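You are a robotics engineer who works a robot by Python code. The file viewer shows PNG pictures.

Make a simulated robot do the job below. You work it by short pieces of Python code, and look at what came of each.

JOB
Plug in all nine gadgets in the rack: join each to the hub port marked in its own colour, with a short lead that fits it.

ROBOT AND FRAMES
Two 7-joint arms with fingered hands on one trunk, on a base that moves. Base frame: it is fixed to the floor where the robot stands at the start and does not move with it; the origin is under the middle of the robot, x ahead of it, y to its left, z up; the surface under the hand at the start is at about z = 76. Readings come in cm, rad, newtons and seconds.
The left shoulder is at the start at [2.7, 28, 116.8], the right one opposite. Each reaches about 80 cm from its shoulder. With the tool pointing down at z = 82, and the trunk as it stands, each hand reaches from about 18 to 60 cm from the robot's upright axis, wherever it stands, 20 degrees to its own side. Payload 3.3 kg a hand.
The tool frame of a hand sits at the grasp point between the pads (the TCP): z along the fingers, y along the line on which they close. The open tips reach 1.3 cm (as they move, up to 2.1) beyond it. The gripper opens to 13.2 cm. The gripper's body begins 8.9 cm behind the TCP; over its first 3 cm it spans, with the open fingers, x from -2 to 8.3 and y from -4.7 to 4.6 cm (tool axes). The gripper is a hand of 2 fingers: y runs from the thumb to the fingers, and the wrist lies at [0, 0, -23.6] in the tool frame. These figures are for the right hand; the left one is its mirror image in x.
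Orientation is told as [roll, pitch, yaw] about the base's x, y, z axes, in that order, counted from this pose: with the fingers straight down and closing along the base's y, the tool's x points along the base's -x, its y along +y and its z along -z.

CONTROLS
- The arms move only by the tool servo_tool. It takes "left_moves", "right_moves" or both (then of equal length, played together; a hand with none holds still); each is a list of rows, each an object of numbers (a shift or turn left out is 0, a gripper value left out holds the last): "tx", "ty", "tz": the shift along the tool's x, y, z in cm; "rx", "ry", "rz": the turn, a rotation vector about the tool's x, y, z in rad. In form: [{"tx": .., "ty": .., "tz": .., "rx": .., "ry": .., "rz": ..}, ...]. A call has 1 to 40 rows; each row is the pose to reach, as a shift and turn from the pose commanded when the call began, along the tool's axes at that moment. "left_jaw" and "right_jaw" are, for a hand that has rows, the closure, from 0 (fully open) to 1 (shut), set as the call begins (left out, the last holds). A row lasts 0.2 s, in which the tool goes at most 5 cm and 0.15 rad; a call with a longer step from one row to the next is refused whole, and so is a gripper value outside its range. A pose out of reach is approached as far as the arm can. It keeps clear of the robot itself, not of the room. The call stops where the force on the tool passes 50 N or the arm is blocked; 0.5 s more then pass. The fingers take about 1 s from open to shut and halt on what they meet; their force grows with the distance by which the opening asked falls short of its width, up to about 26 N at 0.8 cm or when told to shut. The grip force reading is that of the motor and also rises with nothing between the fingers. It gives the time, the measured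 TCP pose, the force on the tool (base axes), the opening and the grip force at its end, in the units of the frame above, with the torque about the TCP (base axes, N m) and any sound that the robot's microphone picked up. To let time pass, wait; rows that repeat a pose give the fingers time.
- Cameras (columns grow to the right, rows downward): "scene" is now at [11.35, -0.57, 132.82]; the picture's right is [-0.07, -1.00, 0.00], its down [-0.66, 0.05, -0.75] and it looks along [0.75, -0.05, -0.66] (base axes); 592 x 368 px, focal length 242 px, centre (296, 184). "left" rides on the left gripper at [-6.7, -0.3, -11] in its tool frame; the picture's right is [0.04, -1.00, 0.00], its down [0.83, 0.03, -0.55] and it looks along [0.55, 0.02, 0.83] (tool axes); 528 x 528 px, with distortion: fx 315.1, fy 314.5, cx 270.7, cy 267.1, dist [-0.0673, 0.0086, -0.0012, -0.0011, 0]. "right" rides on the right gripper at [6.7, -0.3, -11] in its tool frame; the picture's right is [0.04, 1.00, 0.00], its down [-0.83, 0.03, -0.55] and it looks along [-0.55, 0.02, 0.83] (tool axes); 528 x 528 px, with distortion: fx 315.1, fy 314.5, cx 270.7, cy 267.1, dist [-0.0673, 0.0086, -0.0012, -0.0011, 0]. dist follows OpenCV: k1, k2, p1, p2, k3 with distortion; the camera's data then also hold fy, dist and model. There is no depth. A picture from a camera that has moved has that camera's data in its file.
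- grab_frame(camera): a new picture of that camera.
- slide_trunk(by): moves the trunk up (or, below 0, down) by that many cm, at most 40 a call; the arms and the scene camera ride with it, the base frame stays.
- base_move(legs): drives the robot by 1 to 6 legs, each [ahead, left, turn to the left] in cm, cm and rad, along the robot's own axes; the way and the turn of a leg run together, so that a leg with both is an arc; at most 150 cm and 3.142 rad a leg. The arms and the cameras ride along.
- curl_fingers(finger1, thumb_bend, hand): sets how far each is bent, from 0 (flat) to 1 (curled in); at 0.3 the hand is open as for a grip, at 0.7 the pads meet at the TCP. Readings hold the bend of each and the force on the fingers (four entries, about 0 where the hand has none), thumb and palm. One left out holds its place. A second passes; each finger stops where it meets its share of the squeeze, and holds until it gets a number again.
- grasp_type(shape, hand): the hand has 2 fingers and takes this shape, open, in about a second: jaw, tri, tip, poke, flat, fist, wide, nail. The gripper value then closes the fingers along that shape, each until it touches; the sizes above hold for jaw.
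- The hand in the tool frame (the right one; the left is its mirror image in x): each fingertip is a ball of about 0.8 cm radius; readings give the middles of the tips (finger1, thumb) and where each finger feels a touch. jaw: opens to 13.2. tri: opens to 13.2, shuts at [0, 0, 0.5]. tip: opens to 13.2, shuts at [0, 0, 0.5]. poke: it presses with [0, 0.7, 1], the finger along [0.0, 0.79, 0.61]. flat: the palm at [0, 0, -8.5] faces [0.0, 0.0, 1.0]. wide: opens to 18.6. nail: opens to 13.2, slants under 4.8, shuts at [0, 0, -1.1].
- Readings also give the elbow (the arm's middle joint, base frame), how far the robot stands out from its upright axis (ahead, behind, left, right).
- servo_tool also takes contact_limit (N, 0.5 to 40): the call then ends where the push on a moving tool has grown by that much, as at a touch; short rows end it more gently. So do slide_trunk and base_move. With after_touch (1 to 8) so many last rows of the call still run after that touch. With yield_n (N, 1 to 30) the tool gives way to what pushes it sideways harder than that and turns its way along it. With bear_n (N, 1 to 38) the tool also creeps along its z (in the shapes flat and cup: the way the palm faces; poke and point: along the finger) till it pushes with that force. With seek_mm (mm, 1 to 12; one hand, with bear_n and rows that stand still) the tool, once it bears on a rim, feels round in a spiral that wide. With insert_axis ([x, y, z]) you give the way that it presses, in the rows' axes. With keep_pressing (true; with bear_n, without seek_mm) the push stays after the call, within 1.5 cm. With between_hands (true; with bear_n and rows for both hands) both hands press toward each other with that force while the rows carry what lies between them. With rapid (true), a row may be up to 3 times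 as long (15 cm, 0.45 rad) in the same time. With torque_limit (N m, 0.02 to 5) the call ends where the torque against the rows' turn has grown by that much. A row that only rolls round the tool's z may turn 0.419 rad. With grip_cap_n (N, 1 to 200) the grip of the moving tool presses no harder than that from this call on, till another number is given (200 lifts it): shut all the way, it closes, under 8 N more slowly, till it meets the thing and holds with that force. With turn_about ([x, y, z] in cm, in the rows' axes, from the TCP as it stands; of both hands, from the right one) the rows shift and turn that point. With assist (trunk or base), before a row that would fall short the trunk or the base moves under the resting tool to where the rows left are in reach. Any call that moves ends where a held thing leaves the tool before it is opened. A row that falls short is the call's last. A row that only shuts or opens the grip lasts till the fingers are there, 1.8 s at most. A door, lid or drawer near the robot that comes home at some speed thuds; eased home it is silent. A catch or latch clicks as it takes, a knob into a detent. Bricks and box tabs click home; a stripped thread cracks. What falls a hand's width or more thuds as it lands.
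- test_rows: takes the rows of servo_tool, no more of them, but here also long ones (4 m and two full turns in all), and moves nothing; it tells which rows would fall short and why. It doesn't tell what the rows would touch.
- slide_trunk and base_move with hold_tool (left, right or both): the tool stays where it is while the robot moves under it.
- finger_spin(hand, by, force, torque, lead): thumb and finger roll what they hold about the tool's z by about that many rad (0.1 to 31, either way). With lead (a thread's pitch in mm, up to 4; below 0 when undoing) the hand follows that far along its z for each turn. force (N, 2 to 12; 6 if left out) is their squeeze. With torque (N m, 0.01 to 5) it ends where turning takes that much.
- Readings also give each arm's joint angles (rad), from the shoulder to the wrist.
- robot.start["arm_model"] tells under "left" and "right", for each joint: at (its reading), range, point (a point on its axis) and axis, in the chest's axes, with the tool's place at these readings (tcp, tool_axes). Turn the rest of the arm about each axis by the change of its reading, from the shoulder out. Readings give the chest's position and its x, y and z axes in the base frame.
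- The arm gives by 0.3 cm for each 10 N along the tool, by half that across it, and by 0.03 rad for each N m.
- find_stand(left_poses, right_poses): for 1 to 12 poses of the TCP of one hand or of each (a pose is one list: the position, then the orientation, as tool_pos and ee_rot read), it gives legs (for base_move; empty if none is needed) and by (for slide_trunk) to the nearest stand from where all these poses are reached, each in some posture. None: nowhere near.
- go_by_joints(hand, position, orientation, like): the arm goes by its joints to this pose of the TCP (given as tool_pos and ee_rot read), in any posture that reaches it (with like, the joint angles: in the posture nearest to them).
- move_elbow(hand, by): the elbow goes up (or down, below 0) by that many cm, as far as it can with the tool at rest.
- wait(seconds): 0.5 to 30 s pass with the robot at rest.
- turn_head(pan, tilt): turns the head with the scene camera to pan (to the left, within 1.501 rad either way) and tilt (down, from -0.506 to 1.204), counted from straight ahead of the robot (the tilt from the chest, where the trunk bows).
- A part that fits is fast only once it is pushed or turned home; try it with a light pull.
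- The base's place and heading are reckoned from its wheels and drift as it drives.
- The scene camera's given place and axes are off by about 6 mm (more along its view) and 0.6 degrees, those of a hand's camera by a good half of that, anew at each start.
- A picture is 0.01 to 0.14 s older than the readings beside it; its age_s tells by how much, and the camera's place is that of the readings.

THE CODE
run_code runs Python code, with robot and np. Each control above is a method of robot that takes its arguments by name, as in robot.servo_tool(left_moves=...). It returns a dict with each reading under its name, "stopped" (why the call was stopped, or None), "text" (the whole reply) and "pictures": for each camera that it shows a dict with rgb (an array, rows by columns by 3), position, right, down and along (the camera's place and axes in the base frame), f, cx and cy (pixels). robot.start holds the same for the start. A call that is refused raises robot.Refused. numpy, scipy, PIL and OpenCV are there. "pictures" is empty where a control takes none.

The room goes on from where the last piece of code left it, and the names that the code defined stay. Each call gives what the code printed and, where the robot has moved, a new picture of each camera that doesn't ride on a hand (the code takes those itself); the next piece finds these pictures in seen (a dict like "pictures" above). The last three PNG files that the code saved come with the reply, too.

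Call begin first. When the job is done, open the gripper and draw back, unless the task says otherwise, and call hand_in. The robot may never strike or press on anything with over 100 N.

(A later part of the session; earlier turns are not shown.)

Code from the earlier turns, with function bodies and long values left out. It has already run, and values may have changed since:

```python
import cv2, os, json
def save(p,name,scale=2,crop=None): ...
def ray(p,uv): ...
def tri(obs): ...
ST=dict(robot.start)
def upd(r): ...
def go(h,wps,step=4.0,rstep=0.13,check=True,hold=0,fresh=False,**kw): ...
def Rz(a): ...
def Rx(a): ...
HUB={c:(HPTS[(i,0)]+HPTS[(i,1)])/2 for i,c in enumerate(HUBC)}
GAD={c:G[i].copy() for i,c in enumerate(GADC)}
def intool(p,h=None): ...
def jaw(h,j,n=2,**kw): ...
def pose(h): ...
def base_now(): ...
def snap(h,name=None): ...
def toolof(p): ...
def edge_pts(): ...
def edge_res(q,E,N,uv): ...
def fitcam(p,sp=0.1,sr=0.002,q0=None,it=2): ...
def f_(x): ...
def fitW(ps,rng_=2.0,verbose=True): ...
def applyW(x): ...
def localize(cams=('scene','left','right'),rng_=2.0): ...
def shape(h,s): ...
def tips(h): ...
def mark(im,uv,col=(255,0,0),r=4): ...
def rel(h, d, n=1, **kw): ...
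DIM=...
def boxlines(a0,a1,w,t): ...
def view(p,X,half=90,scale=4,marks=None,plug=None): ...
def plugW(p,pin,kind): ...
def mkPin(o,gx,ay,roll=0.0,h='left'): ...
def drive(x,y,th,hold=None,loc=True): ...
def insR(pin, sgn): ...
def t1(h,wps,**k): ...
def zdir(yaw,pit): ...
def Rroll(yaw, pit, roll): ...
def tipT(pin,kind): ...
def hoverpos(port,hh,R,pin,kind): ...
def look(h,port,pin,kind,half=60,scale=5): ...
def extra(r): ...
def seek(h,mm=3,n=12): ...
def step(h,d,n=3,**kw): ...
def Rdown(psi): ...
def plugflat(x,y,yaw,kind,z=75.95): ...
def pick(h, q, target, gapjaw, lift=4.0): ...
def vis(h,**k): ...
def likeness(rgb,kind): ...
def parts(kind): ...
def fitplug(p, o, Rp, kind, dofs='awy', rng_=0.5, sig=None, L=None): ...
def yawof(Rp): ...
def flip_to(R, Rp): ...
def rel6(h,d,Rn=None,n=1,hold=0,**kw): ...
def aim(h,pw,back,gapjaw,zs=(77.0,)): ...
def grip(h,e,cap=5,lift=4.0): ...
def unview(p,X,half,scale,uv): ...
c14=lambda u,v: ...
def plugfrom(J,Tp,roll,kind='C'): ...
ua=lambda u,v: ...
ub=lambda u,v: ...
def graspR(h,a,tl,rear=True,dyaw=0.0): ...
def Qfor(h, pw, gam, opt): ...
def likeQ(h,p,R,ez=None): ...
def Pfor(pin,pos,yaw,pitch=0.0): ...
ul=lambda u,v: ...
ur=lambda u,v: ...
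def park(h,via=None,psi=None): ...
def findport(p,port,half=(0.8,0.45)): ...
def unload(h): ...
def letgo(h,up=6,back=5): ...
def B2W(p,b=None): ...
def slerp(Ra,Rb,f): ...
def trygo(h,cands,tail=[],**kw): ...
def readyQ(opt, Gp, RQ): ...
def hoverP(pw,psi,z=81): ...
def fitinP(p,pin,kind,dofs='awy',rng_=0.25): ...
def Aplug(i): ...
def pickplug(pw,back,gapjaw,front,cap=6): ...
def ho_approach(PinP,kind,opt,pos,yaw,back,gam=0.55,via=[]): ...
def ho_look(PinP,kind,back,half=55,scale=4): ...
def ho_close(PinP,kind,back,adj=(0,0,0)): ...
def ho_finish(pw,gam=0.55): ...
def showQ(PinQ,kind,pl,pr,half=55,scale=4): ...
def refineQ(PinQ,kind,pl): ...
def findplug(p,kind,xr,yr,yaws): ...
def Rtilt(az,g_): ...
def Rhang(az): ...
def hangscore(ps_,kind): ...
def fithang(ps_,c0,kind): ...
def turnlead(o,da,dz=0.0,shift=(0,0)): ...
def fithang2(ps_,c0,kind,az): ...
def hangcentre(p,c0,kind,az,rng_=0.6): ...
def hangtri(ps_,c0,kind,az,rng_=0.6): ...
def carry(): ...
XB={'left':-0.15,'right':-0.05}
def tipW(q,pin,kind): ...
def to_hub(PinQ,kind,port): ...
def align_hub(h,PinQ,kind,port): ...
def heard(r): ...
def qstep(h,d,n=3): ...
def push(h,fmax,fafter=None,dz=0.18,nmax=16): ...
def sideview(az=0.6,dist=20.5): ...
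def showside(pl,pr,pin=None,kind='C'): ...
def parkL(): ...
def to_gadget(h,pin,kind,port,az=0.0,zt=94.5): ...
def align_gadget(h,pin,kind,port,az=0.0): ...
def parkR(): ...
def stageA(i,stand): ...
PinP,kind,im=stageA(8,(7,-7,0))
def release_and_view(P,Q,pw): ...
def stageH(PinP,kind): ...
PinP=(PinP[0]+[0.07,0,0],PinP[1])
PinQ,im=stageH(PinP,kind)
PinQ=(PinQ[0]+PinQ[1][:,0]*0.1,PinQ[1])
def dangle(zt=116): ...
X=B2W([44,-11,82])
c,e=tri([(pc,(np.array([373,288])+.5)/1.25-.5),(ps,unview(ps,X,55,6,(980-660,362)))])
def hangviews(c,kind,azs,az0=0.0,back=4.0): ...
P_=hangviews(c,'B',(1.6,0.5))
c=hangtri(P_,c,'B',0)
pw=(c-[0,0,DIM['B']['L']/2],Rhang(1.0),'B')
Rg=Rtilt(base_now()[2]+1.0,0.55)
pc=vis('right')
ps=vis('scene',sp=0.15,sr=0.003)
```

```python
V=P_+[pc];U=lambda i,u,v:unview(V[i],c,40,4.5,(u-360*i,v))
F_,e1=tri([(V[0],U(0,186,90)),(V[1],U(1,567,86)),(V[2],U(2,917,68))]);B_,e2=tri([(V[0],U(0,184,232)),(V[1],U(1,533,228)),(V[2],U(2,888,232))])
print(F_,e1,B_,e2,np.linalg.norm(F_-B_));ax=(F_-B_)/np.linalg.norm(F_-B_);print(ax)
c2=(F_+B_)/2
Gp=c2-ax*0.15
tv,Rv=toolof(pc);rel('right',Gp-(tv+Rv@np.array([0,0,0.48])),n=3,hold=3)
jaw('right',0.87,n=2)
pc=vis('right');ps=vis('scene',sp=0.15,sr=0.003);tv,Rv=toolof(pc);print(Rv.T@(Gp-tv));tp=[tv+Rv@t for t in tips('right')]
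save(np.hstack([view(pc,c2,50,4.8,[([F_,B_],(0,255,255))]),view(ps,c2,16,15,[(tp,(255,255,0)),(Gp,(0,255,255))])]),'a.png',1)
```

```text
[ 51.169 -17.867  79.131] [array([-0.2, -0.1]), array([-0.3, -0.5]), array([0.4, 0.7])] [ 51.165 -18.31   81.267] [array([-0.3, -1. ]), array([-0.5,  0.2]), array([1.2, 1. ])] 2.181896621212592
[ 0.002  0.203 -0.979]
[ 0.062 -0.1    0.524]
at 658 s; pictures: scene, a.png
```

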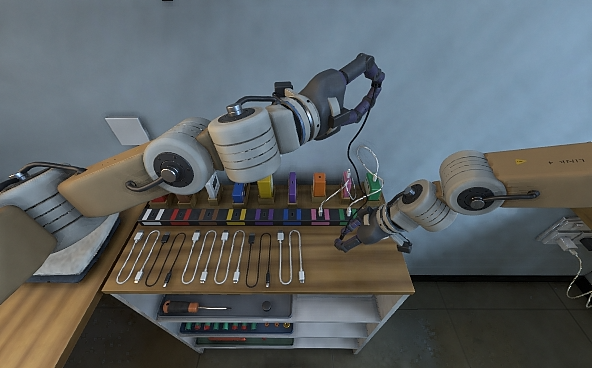

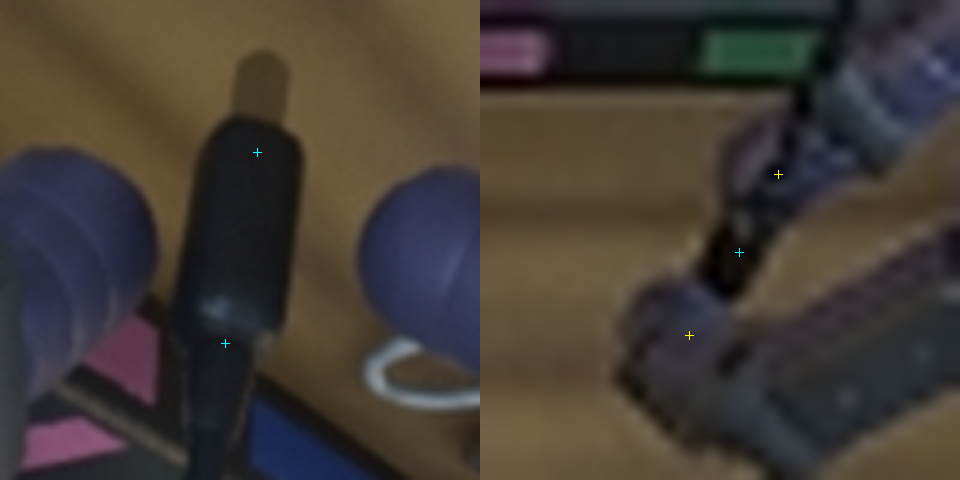

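```python
rel('right',Rv@np.array([0,-0.15,0])+[0,0,-0.15],hold=2)
ims=[]
def rv(half=45,sc=3.5):
    p=snap('right');return view(intool(p),[0.3,0,0.8],half,sc)
ims.append(rv())
for cap,n in((4,8),(4,15),(12,10)):
    r=jaw('right',1.0,n=n,grip_cap_n=cap);print(r['right_finger_gap'],tips('right').tolist(),r.get('right_touch'),r['right_finger forces'],extra(r));ims.append(rv())
save(np.hstack(ims),'a.png',1)
```

```text
0.35 [[0.01, 1.17, 0.64], [0.01, -0.91, 0.49]] [[-0.04, 0.57, 0.6], [-0.04, -0.37, 0.47]] [4.6, 0.0, 0.1, 0.0, 4.6, 0.0] []
0.35 [[0.01, 1.17, 0.64], [0.01, -0.91, 0.49]] [[-0.02, 0.55, 0.54], [-0.02, -0.42, 0.51]] [4.5, 0.0, 0.0, 0.0, 4.6, 0.0] []
0.42 [[0.05, 1.13, 0.46], [0.01, -0.93, 0.48]] [[-0.06, 0.64, 0.5], [0.05, -0.28, 0.37]] [12.0, 0.1, 0.0, 0.0, 12.0, 0.0] []
at 667 s; pictures: scene, a.png
```

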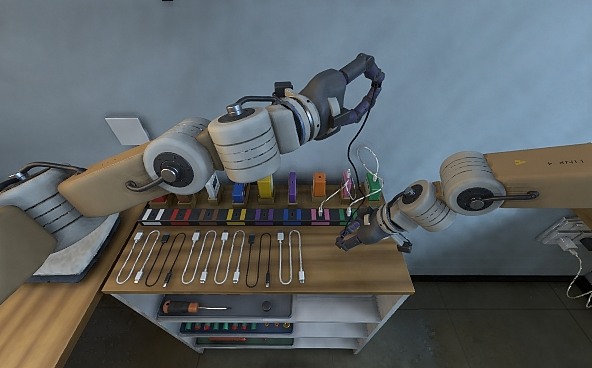

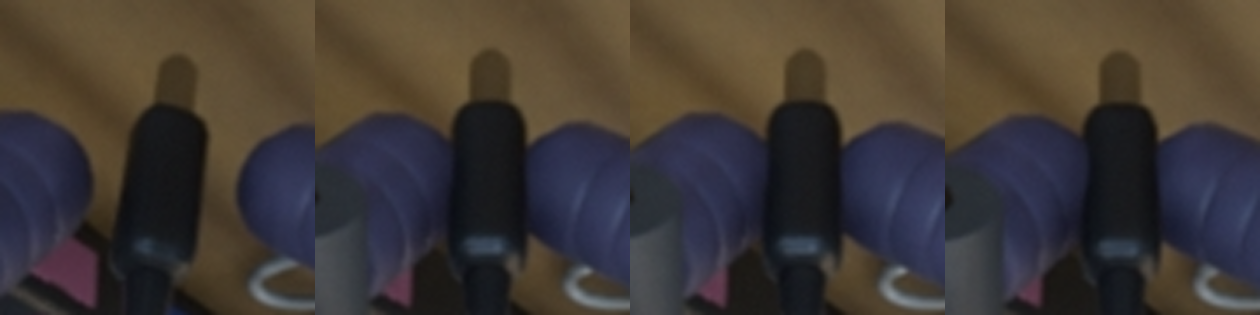

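```python
r=jaw('right',1.0,n=10,grip_cap_n=22);print(r['right_finger_gap'],r.get('right_touch'),r['right_finger forces'],extra(r));imr=rv(50,4)
def stageHub(colour,PinQ,kind,stand=None):
    carry();port=HUB[colour]
    drive(*(stand or (7,port[1]-10,0)));th=base_now()[2]
    assert trygo('right',[[(B2W([44,-5,90]),Rtilt(th+1.2,0.55))]])
    to_hub(PinQ,kind,port)
    PinQ,d,im=align_hub('left',PinQ,kind,port);ims=[im];ent=False
    if np.linalg.norm(d[:2]-[XB['left'],0])<0.25:
        push('left',6);d,im,q=look('left',port,PinQ,kind,50,4);ims.append(im);ent=d[2]<-0.1
    return PinQ,ent,ims
PinQ,ent,ims=stageHub('orange',PinQ,kind)
save(np.hstack([imr]+ims),'a.png',1)
```

```text
0.35 [[0.06, 0.63, 0.56], [0.03, -0.33, 0.47]] [21.2, 0.1, 0.0, 0.0, 21.2, 0.0] []
W corr [ 0.18  -0.682 -0.003] [('scene', 223), ('left', 44), ('right', 52)]
base [  6.872 -38.191  -0.003]
refine dy 0.08 slope 0.04 a [-0.523 -0.007  0.852]
tip-port [-0.085 -0.053  0.437] axis [ 0.005 -0.    -1.   ] fit (50, 0.15336537554349014)
[z 81.43 F 0.2 -0.0 -0.2] [z 81.38 F 0.2 0.7 0.8] [z 81.21 F 0.2 1.7 3.1] [z 81.06 F -0.1 0.7 4.7] [z 81.02 F 0.0 0.5 6.1] 
tip-port [-0.069 -0.028 -0.127] axis [-0.001 -0.001 -1.   ] fit (38, 0.1283029854872984)
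at 692 s; pictures: scene, a.png
```

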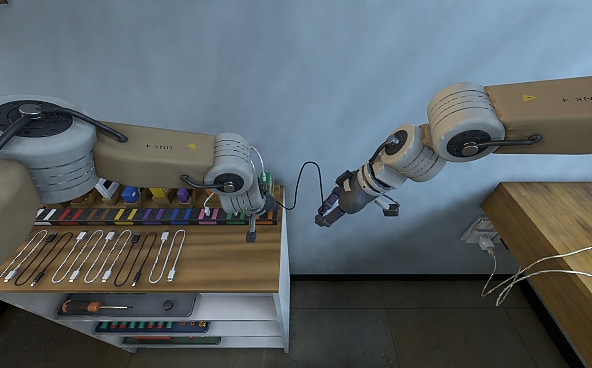

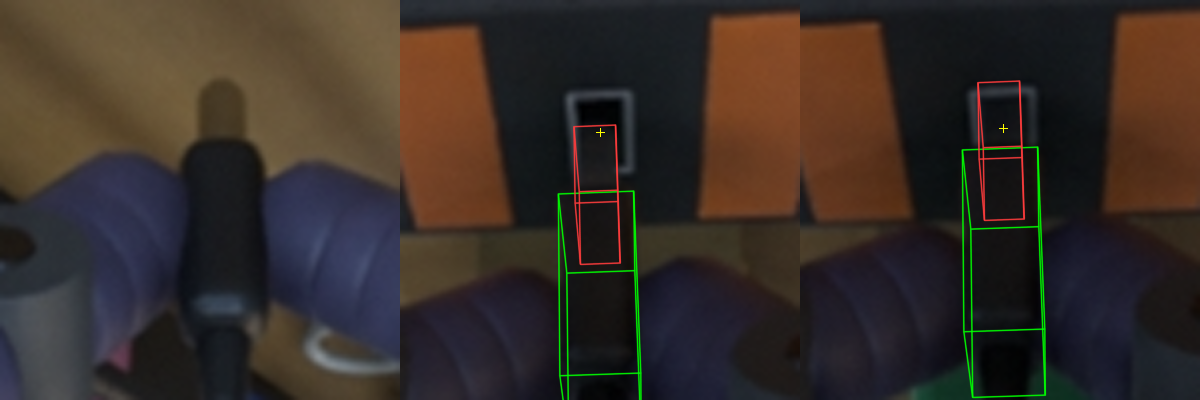

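```python
def finishHub(colour,PinQ,kind):
    port=HUB[colour];sn=push('left',22,16);d,im,q=look('left',port,PinQ,kind,50,4)
    if sn and d[2]<-0.7:
        letgo('left',up=4,back=7);return True,view(snap('left'),port,50,5)
    return False,im
ok,im=finishHub('orange',PinQ,kind)
if ok:
    pl,pr=sideview();PinR=mkPin([0.55,0.1,1.5],0.45,0,h='right');im=np.hstack([im,showside(pl,pr,PinR,'B')])
save(im,'a.png',1)
```

```text
[z 80.99 F 0.2 1.1 7.8] [z 80.93 F -0.1 0.6 9.7] [z 80.86 F 0.0 1.2 12.0] [z 80.58 F -0.1 0.7 10.1 ['heard: snap']] [z 80.42 F -0.4 0.7 10.3] [z 80.38 F -0.1 1.3 14.3] [z 80.34 F -0.6 1.6 17.0] 
tip-port [-0.038 -0.014 -0.885] axis [ 0.007 -0.002 -1.   ] fit (33, 0.16183378619711253)
step [0.  0.  0.8] pos [ 59.177 -28.638  80.41 ] F [0.47, 1.93, 3.52] M [0.02, 0.02, 0.02] [] 
step [0.    0.    0.176] pos [ 59.177 -28.618  80.43 ] F [0.83, 0.05, -0.55] M [-0.01, -0.02, 0.02] [] 
left t 705.5 pos [55.38, -27.46, 90.44] rot [0.009, 0.55, -3.125] F [-0.4, -0.6, -0.7] gap 2.55 gf 0.1 stop None
at 713 s; pictures: scene, a.png
```

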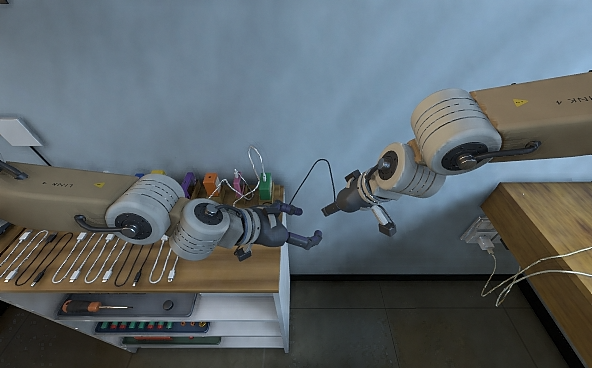

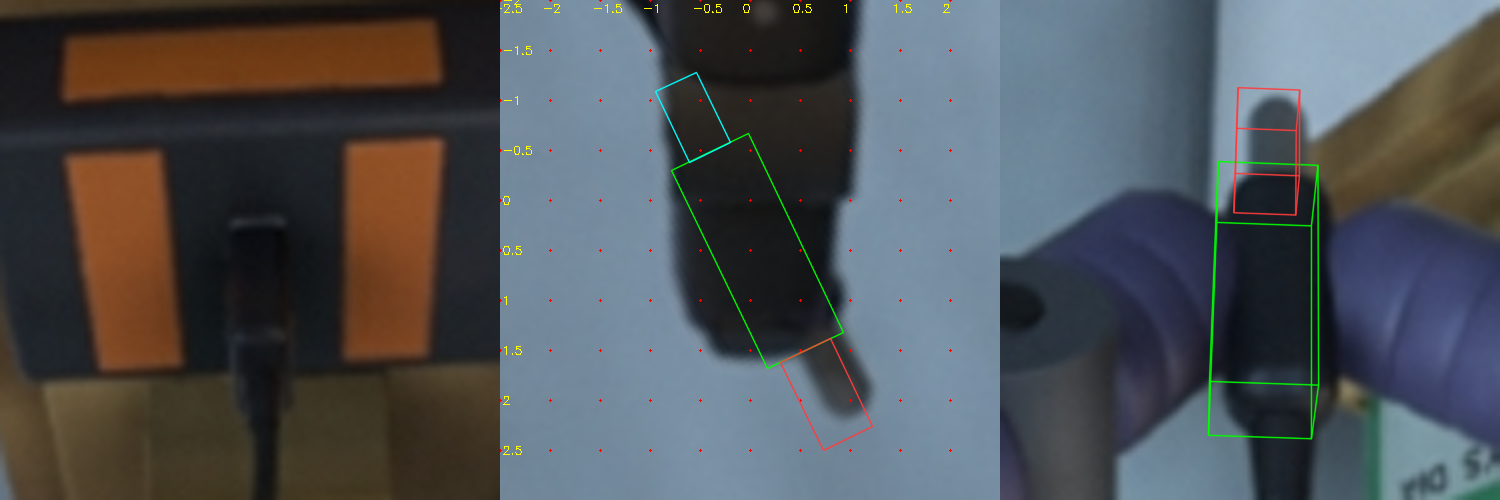

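```python
PinR=mkPin([0.48,0.19,1.31],0.48,-0.03,h='right')
parkL()
assert trygo('right',[[([52,-38,96],Rtilt(0.7,0.55))]],step=2)
drive(7,-4,0,hold='right')
port=GAD['orange'];to_gadget('right',PinR,'B',port,zt=96)
q=snap('right');Xp,sz=findport(q,port);print(Xp-port,sz)
save(np.hstack([q['rgb'],view(q,port+[0,0,0.8],44,6,[(Xp,(255,255,0))],plugW(q,PinR,'B'))]),'a.png',1.2)
```

```text
W corr [ 0.069  0.325 -0.001] [('scene', 226), ('left', 190), ('right', 162)]
base [ 6.85  -3.916  0.009]
[0.09  0.044 0.096] (np.float64(0.64), np.float64(0.64))
at 732 s; pictures: scene, a.png
```

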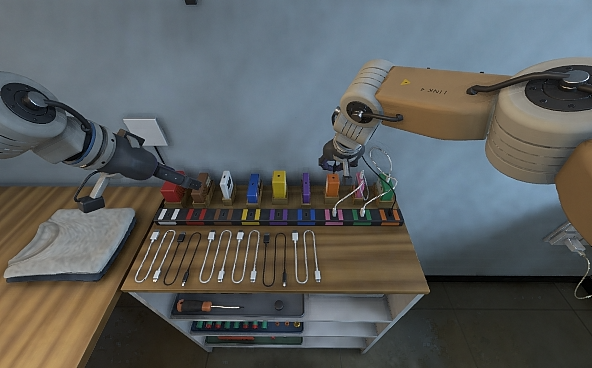

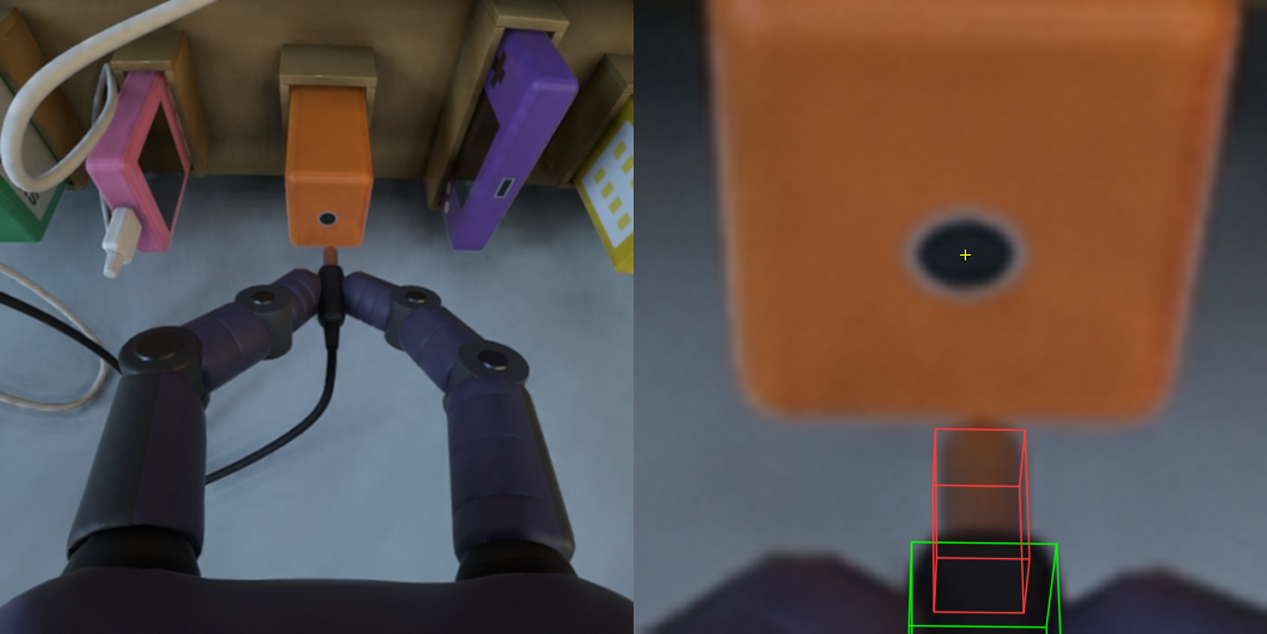

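```python
XB['right']=0.0
PinR=(PinR[0]+PinR[1][:,0]*0.1,PinR[1])
Xp,im=align_gadget('right',PinR,'B',port)
sn=push('right',6);q=snap('right');print('tip-port',tipW(q,PinR,'B')-Xp,ST['right_finger forces'],ST.get('right_touch'))
save(np.hstack([im,view(q,Xp+[0,0,0.7],50,4)]),'a.png',1)
```

```text
port [0.091 0.044 0.096] (np.float64(0.66), np.float64(0.64))
port [0.069 0.124 0.084] (np.float64(0.66), np.float64(0.64))
tip-port [0.074 0.039 0.494]
[z 87.74 F -0.0 0.1 -0.3] [z 87.60 F -0.1 -0.4 0.1] [z 87.42 F 0.4 -0.4 0.4] [z 87.31 F -0.1 0.3 2.5] [z 87.14 F 0.3 0.6 3.7] [z 87.09 F 0.4 0.7 5.7] [z 86.98 F 0.6 0.3 7.1] 
tip-port [ 0.075 -0.131 -0.406] [22.6, 0.1, 0.1, 0.1, 22.3, 0.1] [[-0.02, 0.61, 0.54], [0.01, -0.28, 0.41]]
at 739 s; pictures: scene, a.png
```

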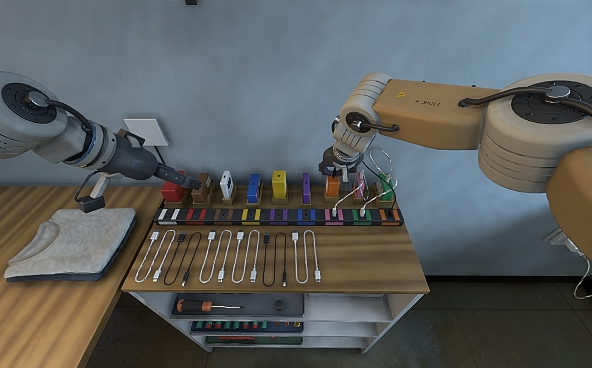

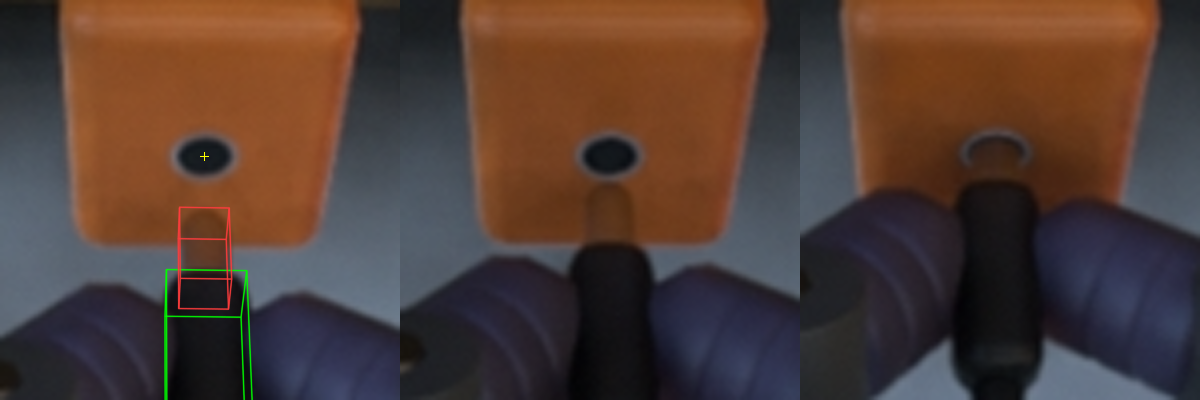

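```python
sn=push('right',18,14);q=snap('right');print('tip-port',tipW(q,PinR,'B')-Xp,ST['right_finger forces'],ST.get('right_touch'))
save(view(q,Xp+[0,0,0.7],50,5),'a.png',1)
```

```text
[z 86.89 F 0.3 -0.2 9.2] [z 86.75 F 0.5 -0.3 10.9] [z 86.66 F -0.5 -0.2 11.0] [z 86.64 F -1.3 -0.6 14.4] [z 86.63 F -0.4 -1.2 18.9 ['heard: snap']] 
tip-port [ 0.062 -0.054 -0.748] [25.2, 0.1, 0.0, 0.0, 35.3, 0.0] [[-0.01, 0.69, 0.56], [0.25, -0.39, 0.75]]
at 743 s; pictures: scene, a.png
```

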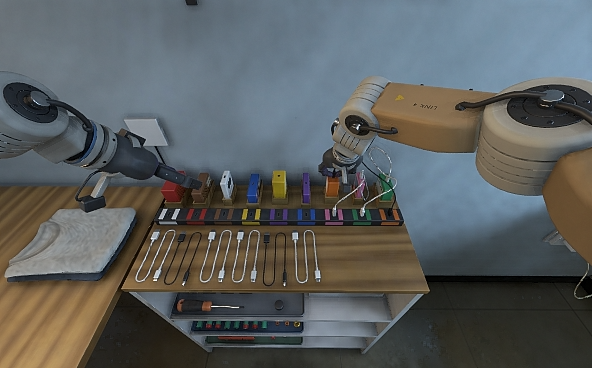

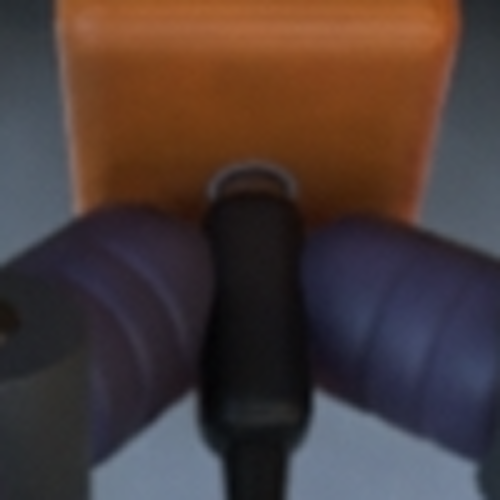

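```python
unload('right');jaw('right',0.86,n=3);q=snap('right');ims=[view(q,Xp+[0,0,0.7],45,4)]
rel('right',[0,0,0.45],hold=2)
r=jaw('right',1.0,n=7,grip_cap_n=22);print(r['right_finger_gap'],r.get('right_touch'),r['right_mean force']);q=snap('right');ims.append(view(q,Xp+[0,0,0.7],45,4))
push('right',13);q=snap('right');ims.append(view(q,Xp+[0,0,0.7],45,4));print(ST['right_finger forces'],ST.get('right_touch'))
save(np.hstack(ims),'a.png',1)
```

```text
step [0.  0.  0.8] pos [ 67.295 -13.673  86.76 ] F [0.37, 0.77, 4.05] M [0.01, 0.0, 0.02] [] 
step [0.    0.    0.203] pos [ 67.265 -13.663  86.79 ] F [0.78, 0.46, 0.09] M [0.01, 0.02, 0.02] [] 
0.53 [[0.01, 0.63, 0.52], [-0.06, -0.39, 0.43]] [-0.1, 0.23, 0.12]
[z 87.06 F 0.7 0.2 1.9] [z 87.02 F 0.4 0.8 5.4] [z 87.02 F 0.7 0.9 7.7] [z 86.76 F 0.6 1.2 9.0] [z 86.71 F -0.3 1.1 11.8] [z 86.70 F -0.5 0.7 14.1] 
[24.5, 0.0, 0.1, 0.0, 23.3, 0.0] [[-0.01, 0.63, 0.5], [-0.01, -0.29, 0.42]]
at 753 s; pictures: scene, a.png
```

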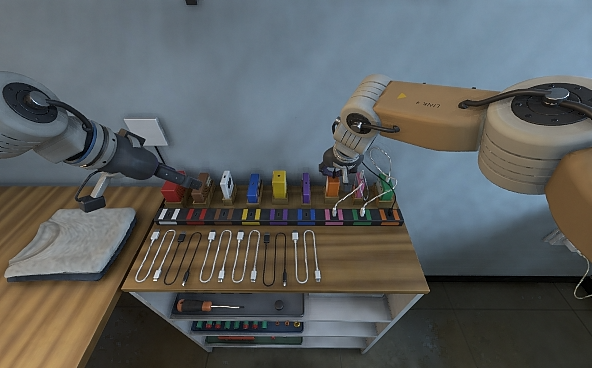

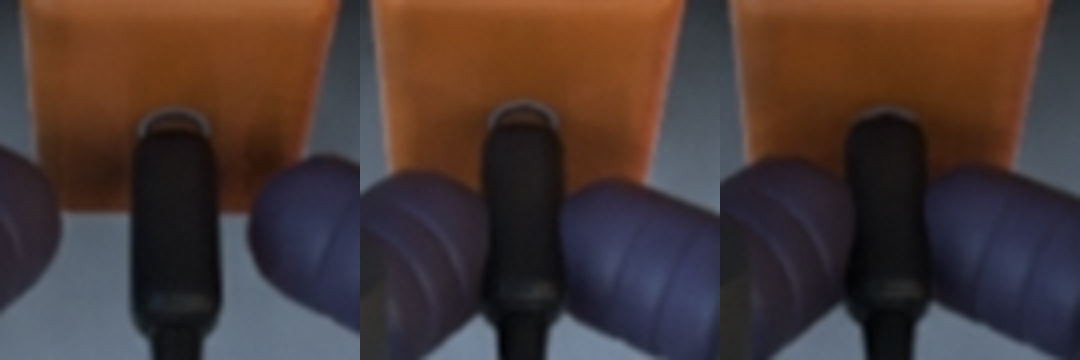

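```python
letgo('right',up=5,back=7);q=snap('right');im0=view(q,Xp+[0,0,1],55,4)
parkR()
PinP,kind,im=stageA(6,(7,8,0));save(np.hstack([im0,im]),'a.png',1)
```

```text
step [0.    0.    0.707] pos [ 67.316 -13.563  87.02 ] F [-0.61, 1.36, 3.1] M [0.04, 0.01, 0.03] [] 
step [0.    0.    0.155] pos [ 67.264 -13.713  86.99 ] F [0.04, 0.51, 0.13] M [0.01, 0.03, 0.0] [] 
right t 761.2 pos [63.68, -12.93, 98.4] rot [0.036, -0.476, -0.013] F [-0.4, -0.3, 0.3] gap 2.37 gf 0.2 stop None
W corr [0.027 0.107 0.001] [('scene', 227), ('left', 204), ('right', 171)]
base [6.832 7.586 0.014]
find score 37.8 of 38.5 [54.399 -2.628 76.34 ] 0.04
aim err [-0.085 -0.027] z 76.98 yaw err 0.004
touch z 75.86 gap 1.22 [[0.0, 0.81, -0.97], [-0.01, -0.86, -0.99]] [5.1, 0.0, 0.0, 0.0, 4.8, 0.0] []
lifted gap 1.19 tips [[-0.06, 1.3, -1.02], [0.0, -1.47, -1.16]] [[0.0, 0.78, -0.99], [0.06, -0.88, -0.99]] [4.9, 0.0, 0.1, 0.0, 4.8, 0.0] []
in P [-0.567  0.007 -0.67 ] yaw 3.1273469393499536
at 783 s; pictures: scene, a.png
```

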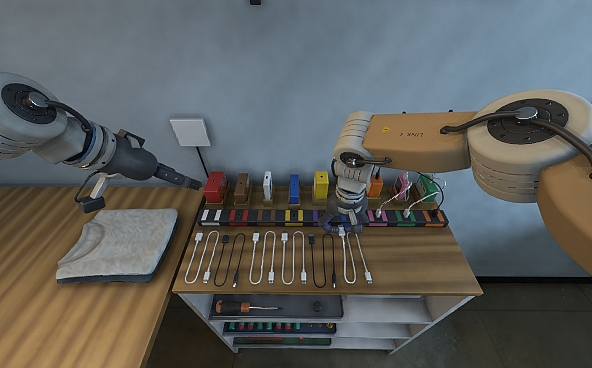

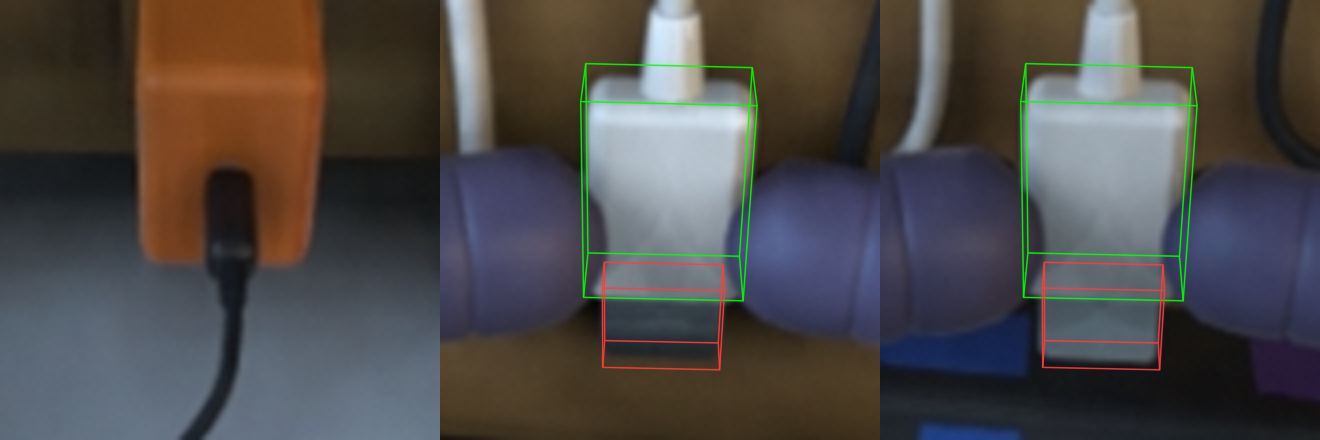

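```python
PinQ,im=stageH(PinP,kind)
save(im,'a.png',1)
print(PinQ)
```

```text
grip pt rel plug [-1.446 -0.022 -0.015]
Q gap 0.56 touch [[-0.03, 0.54, 0.4], [-0.05, -0.26, 0.49]] [7.0, 0.1, 0.0, 0.1, 8.2, 0.0] F [0.1, -0.33, 0.64] P gap 1.16
left gap 0.48 [[0.06, 1.09, 0.45], [0.02, -0.68, 0.43]] [[-0.03, 0.56, 0.42], [0.02, -0.22, 0.45]] [23.0, 0.0, 0.1, 0.1, 23.0, 0.1] []
PinQ [-0.775  0.078  1.707] gam 0.554 ay -0.006
refine dy -0.06 slope -0.05 a [-0.525 -0.056  0.849]
(array([-0.774,  0.018,  1.707]), array([[-0.525,  0.851, -0.029],
       [-0.056, -0.   ,  0.998],
       [ 0.849,  0.526,  0.047]]))
at 806 s; pictures: scene, a.png
```

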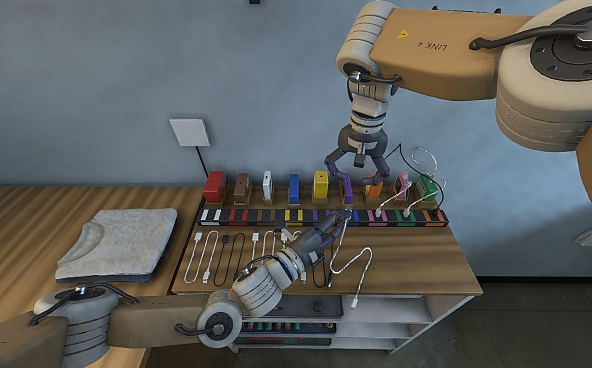

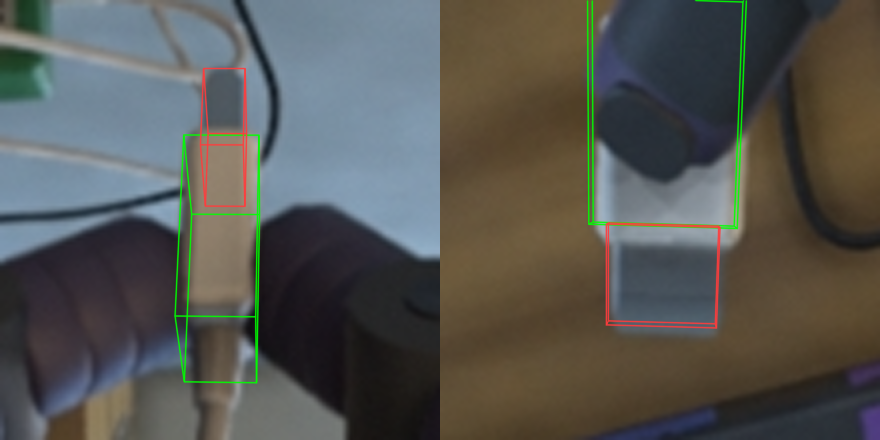

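```python
PinQ=(PinQ[0]+PinQ[1][:,0]*0.1,PinQ[1])
pc,ps=dangle()
c0=B2W([44,-10.5,80])
save(np.hstack([view(pc,c0,100,3),view(ps,c0,50,6)]),'a.png',1)
```

```text
at 824 s; pictures: scene, a.png
```

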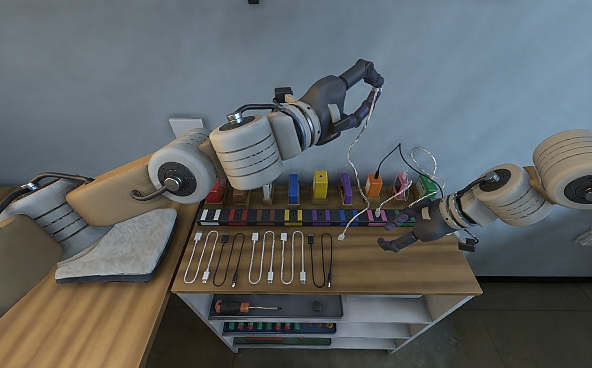

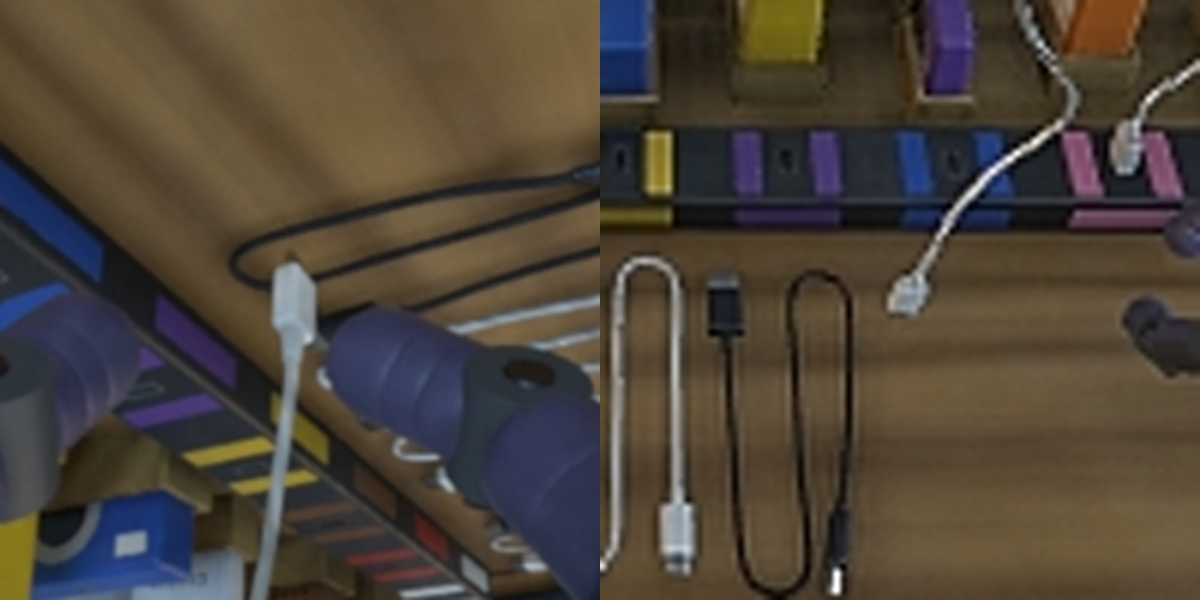

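```python
c,e=tri([(pc,unview(pc,c0,100,3,(294,303))),(ps,unview(ps,c0,50,6,(308,294)))]);print(c,e)
P_=hangviews(c,'C',[1.6,0.9,0.2])
c2=hangtri(P_[::-1],c,'C',0.5)
o,az=fithang(P_,c2,'C');print(o,az)
save(np.hstack([view(p,c2,45,4.5,None,(o,Rhang(az),'C')) for p in P_]),'a.png',1)
save(np.hstack([view(p,c2,45,4.5) for p in P_]),'b.png',1)
```

```text
[51.26  -2.397 80.058] [array([-1. ,  0.8]), array([-0. ,  0.4])]
centre [51.233 -2.521 80.161] [array([0.7, 3.5]), array([0.6, 3. ]), array([ 1.7, -6.3])]
[(np.float64(0.0), np.float64(30.59)), (np.float64(0.31), np.float64(29.71)), (np.float64(0.63), np.float64(30.6)), (np.float64(0.94), np.float64(29.9)), (np.float64(1.26), np.float64(33.14)), (np.float64(1.57), np.float64(33.77)), (np.float64(1.88), np.float64(34.08)), (np.float64(2.2), np.float64(33.65)), (np.float64(2.51), np.float64(33.38)), (np.float64(2.83), np.float64(32.32))]
[51.317 -2.414 79.057] 1.8849555921538759
at 829 s; pictures: scene, a.png, b.png
```

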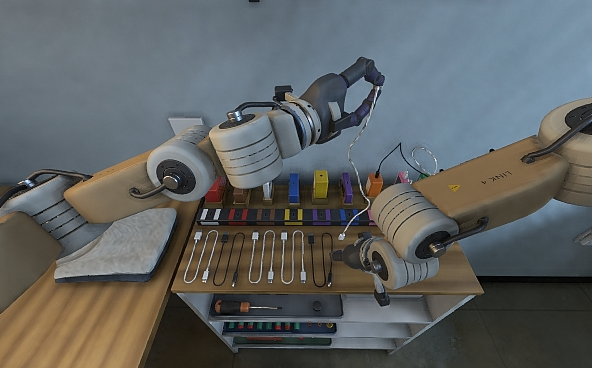

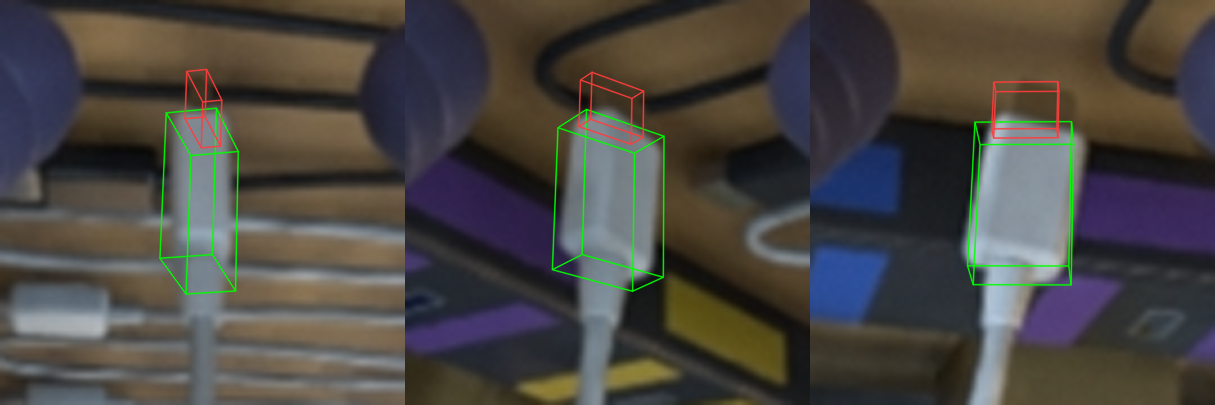

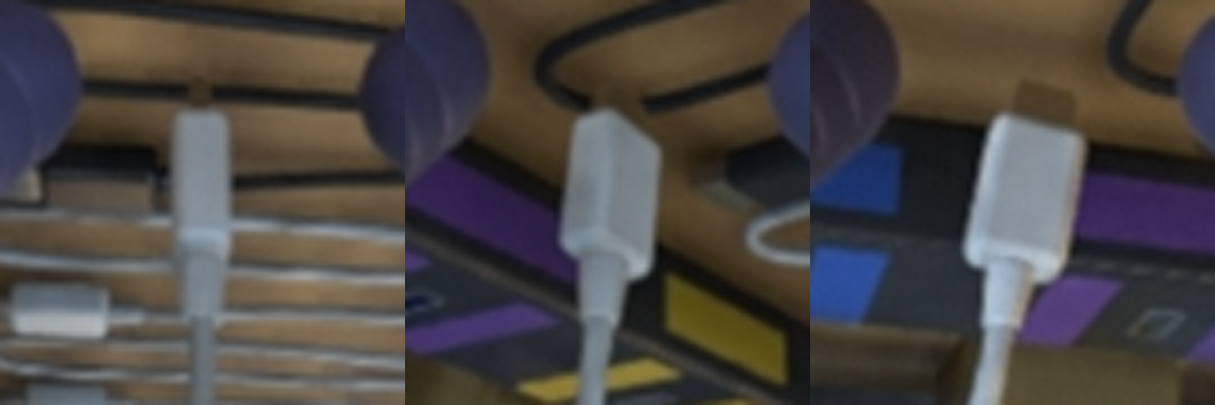

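```python
def clickplug(P_,cref,cen,rlf,az,kind='C',half=45,sc=4.5,prefer=0):
    W_=int(2*half*sc)
    oc=[(p,unview(p,cref,half,sc,(u-W_*i,v))) for i,(p,(u,v)) in enumerate(zip(P_,cen))]
    orl=[(p,unview(p,cref,half,sc,(u-W_*i,v))) for i,(p,(u,v)) in enumerate(zip(P_,rlf))]
    c,e=tri(oc);r_,e2=tri(orl);print(c,e,r_,e2,np.linalg.norm(c-r_))
    a=(c-r_)/np.linalg.norm(c-r_);w=np.array([np.cos(az),np.sin(az),0]);w-=a*(w@a);w/=np.linalg.norm(w)
    Rp=np.array([a,w,np.cross(a,w)]).T
    o_,d=ray(*oc[prefer]);c=o_+d*((c-o_)@d)
    print('axis',a)
    return c+a*DIM[kind]['L']/2,Rp
o,Rp=clickplug(P_,c2,[(202,185),(610,194),(1026,197)],[(203,316),(598,318),(1001,326)],1.614)
save(np.hstack([view(p,c2,45,4.5,None,(o,Rp,'C')) for p in P_]),'a.png',1)
```

```text
[51.329 -2.387 79.888] [array([-0.5,  1.6]), array([-0. , -0.6]), array([-0.4, -1. ])] [51.271 -2.644 81.665] [array([-0.3,  0.8]), array([ 0., -0.]), array([-0.2, -0.7])] 1.795989535334647
axis [ 0.033  0.143 -0.989]
at 829 s; pictures: a.png
```

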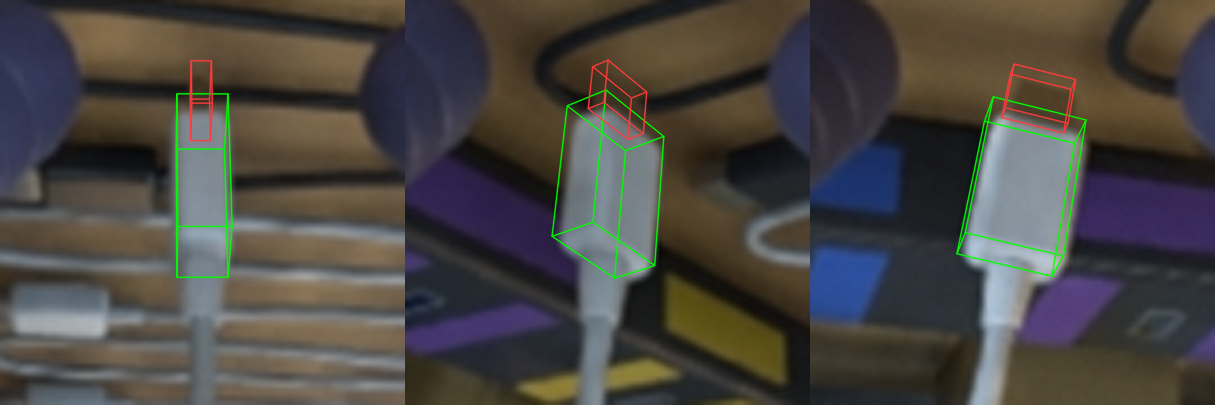

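```python
def graspR(Rp,g_=0.55):
    Rq=Rp@Rx(np.pi)
    return Rq@mkPin([0,0,0],g_,0,h='right')[1].T
def pregrab(o,Rp,kind,gb=1.42,back=3.0):
    Rg=graspR(Rp);G=o-Rp[:,0]*gb;T=G-Rg@np.array([0,0,0.48])
    w=Rp[:,1].copy();w[2]=0;w/=np.linalg.norm(w)
    assert trygo('right',[[(T-w*(back+1.5)+[0,0,0.5],Rg),(T-w*back,Rg)]],tail=[(T,Rg)],step=2)
    q=vis('right');return q,view(q,o-Rp[:,0],45,4.5,None,(o,Rp,kind))
jaw('right',0.8)
q,im=pregrab(o,Rp,'C');save(np.hstack([im,view(q,o-Rp[:,0],45,4.5)]),'a.png',1)
print(toolof(q)[0],pose('right')[0])
```

```text
[51.562 -5.838 80.57 ] [51.531 -5.833 80.6  ]
at 833 s; pictures: scene, a.png
```

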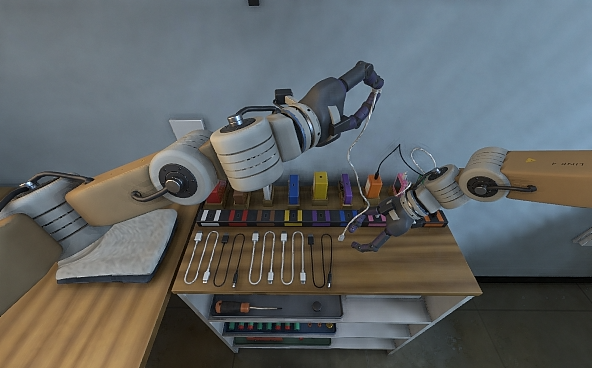

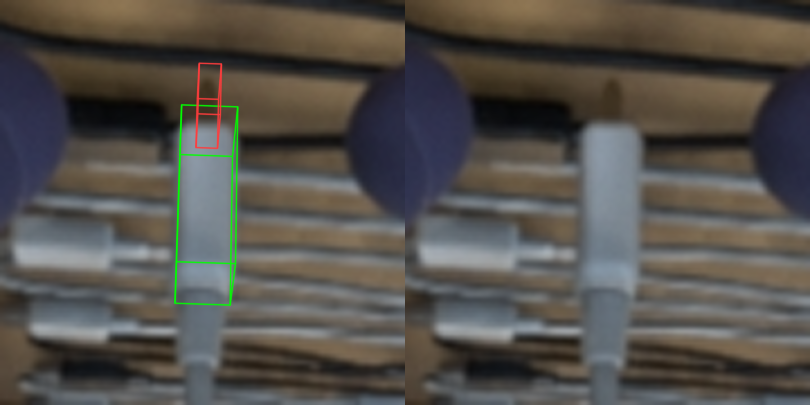

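```python
def movein(o,Rp,q,gb=1.42,j=0.87):
    Rg=graspR(Rp);G=o-Rp[:,0]*gb;T=G-Rg@np.array([0,0,0.48])
    tv,Rv=toolof(q)
    r=rel6('right',T-tv,Rg,n=4,hold=2);print(extra(r))
    jaw('right',j,n=3)
    q=vis('right');return q,np.hstack([view(q,o-Rp[:,0],45,4.5,None,(o,Rp,'C')),view(q,o-Rp[:,0],45,4.5)])
q,im=movein(o,Rp,q);save(im,'a.png',1)
tv,Rv=toolof(q);print(Rv.T@(o-tv))
```

```text
[]
[ 0.685 -0.018  1.668]
at 835 s; pictures: scene, a.png
```

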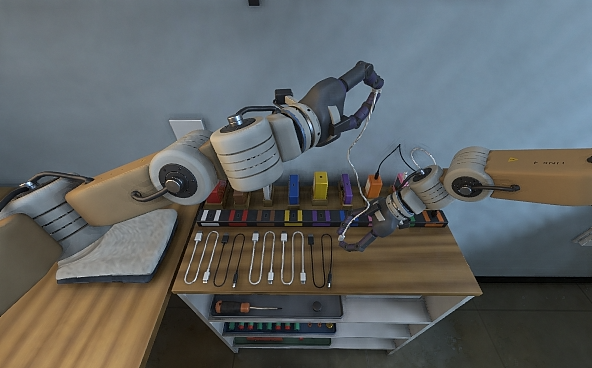

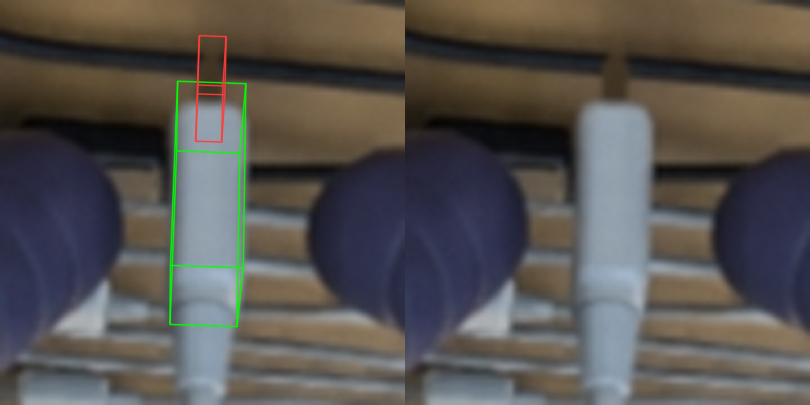

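```python
def closeR():
    r=jaw('right',1.0,n=4,grip_cap_n=4)
    print({k:v for k,v in r.items() if k.startswith('right') and any(s in k for s in('open','touch','finger','grip'))})
    return rv()
im=closeR();save(im,'a.png',1.5)
```

```text
{'right_finger_gap': 0.37, 'right_gripper_force': 3.9, 'right_finger forces': [3.3, 0.0, 0.0, 0.1, 3.5, 0.1], 'right_fingertips': [[-0.05, 0.89, 0.47], [-0.03, -0.97, 0.41]], 'right_touch': [[-0.07, 0.44, 0.48], [0.01, -0.3, 0.49]]}
at 837 s; pictures: scene, a.png
```

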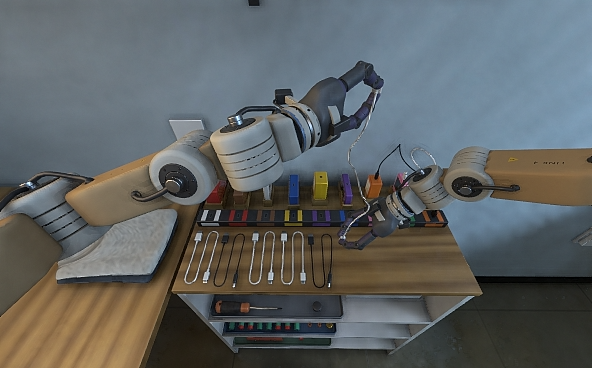

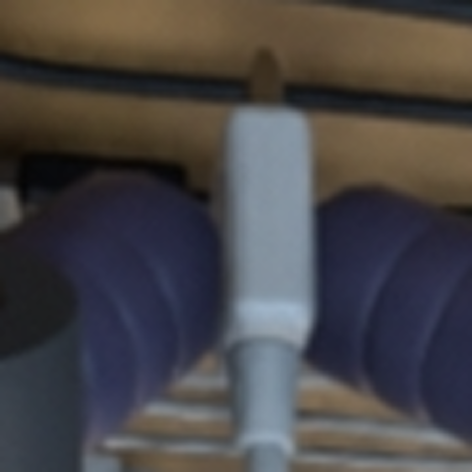

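```python
r=jaw('right',1.0,n=3,grip_cap_n=22);print(r['right_finger_gap'],r['right_touch'])
im0=rv()
PinQ,ent,ims=stageHub('purple',PinQ,kind)
print(ent);save(im0,'b.png',1);save(np.hstack(ims),'a.png',1)
```

```text
0.31 [[0.01, 0.45, 0.41], [-0.01, -0.26, 0.34]]
W corr [ 0.042 -0.263 -0.001] [('scene', 197), ('left', 117), ('right', 100)]
base [ 7.225 -7.69  -0.008]
refine dy 0.07 slope 0.02 a [-0.526 -0.036  0.85 ]
tip-port [-0.192 -0.038  0.406] axis [ 0.002 -0.001 -1.   ] fit (84, 0.14607209261498877)
[z 81.69 F 0.0 0.0 -0.6] [z 81.59 F -0.3 0.1 0.9] [z 81.55 F -1.2 -0.5 5.4] [z 81.46 F -2.0 -0.1 9.7] 
tip-port [-0.16  -0.019  0.031] axis [ 0.008 -0.004 -1.   ] fit (83, 0.1627467639512442)
False
at 860 s; pictures: scene, b.png, a.png
```

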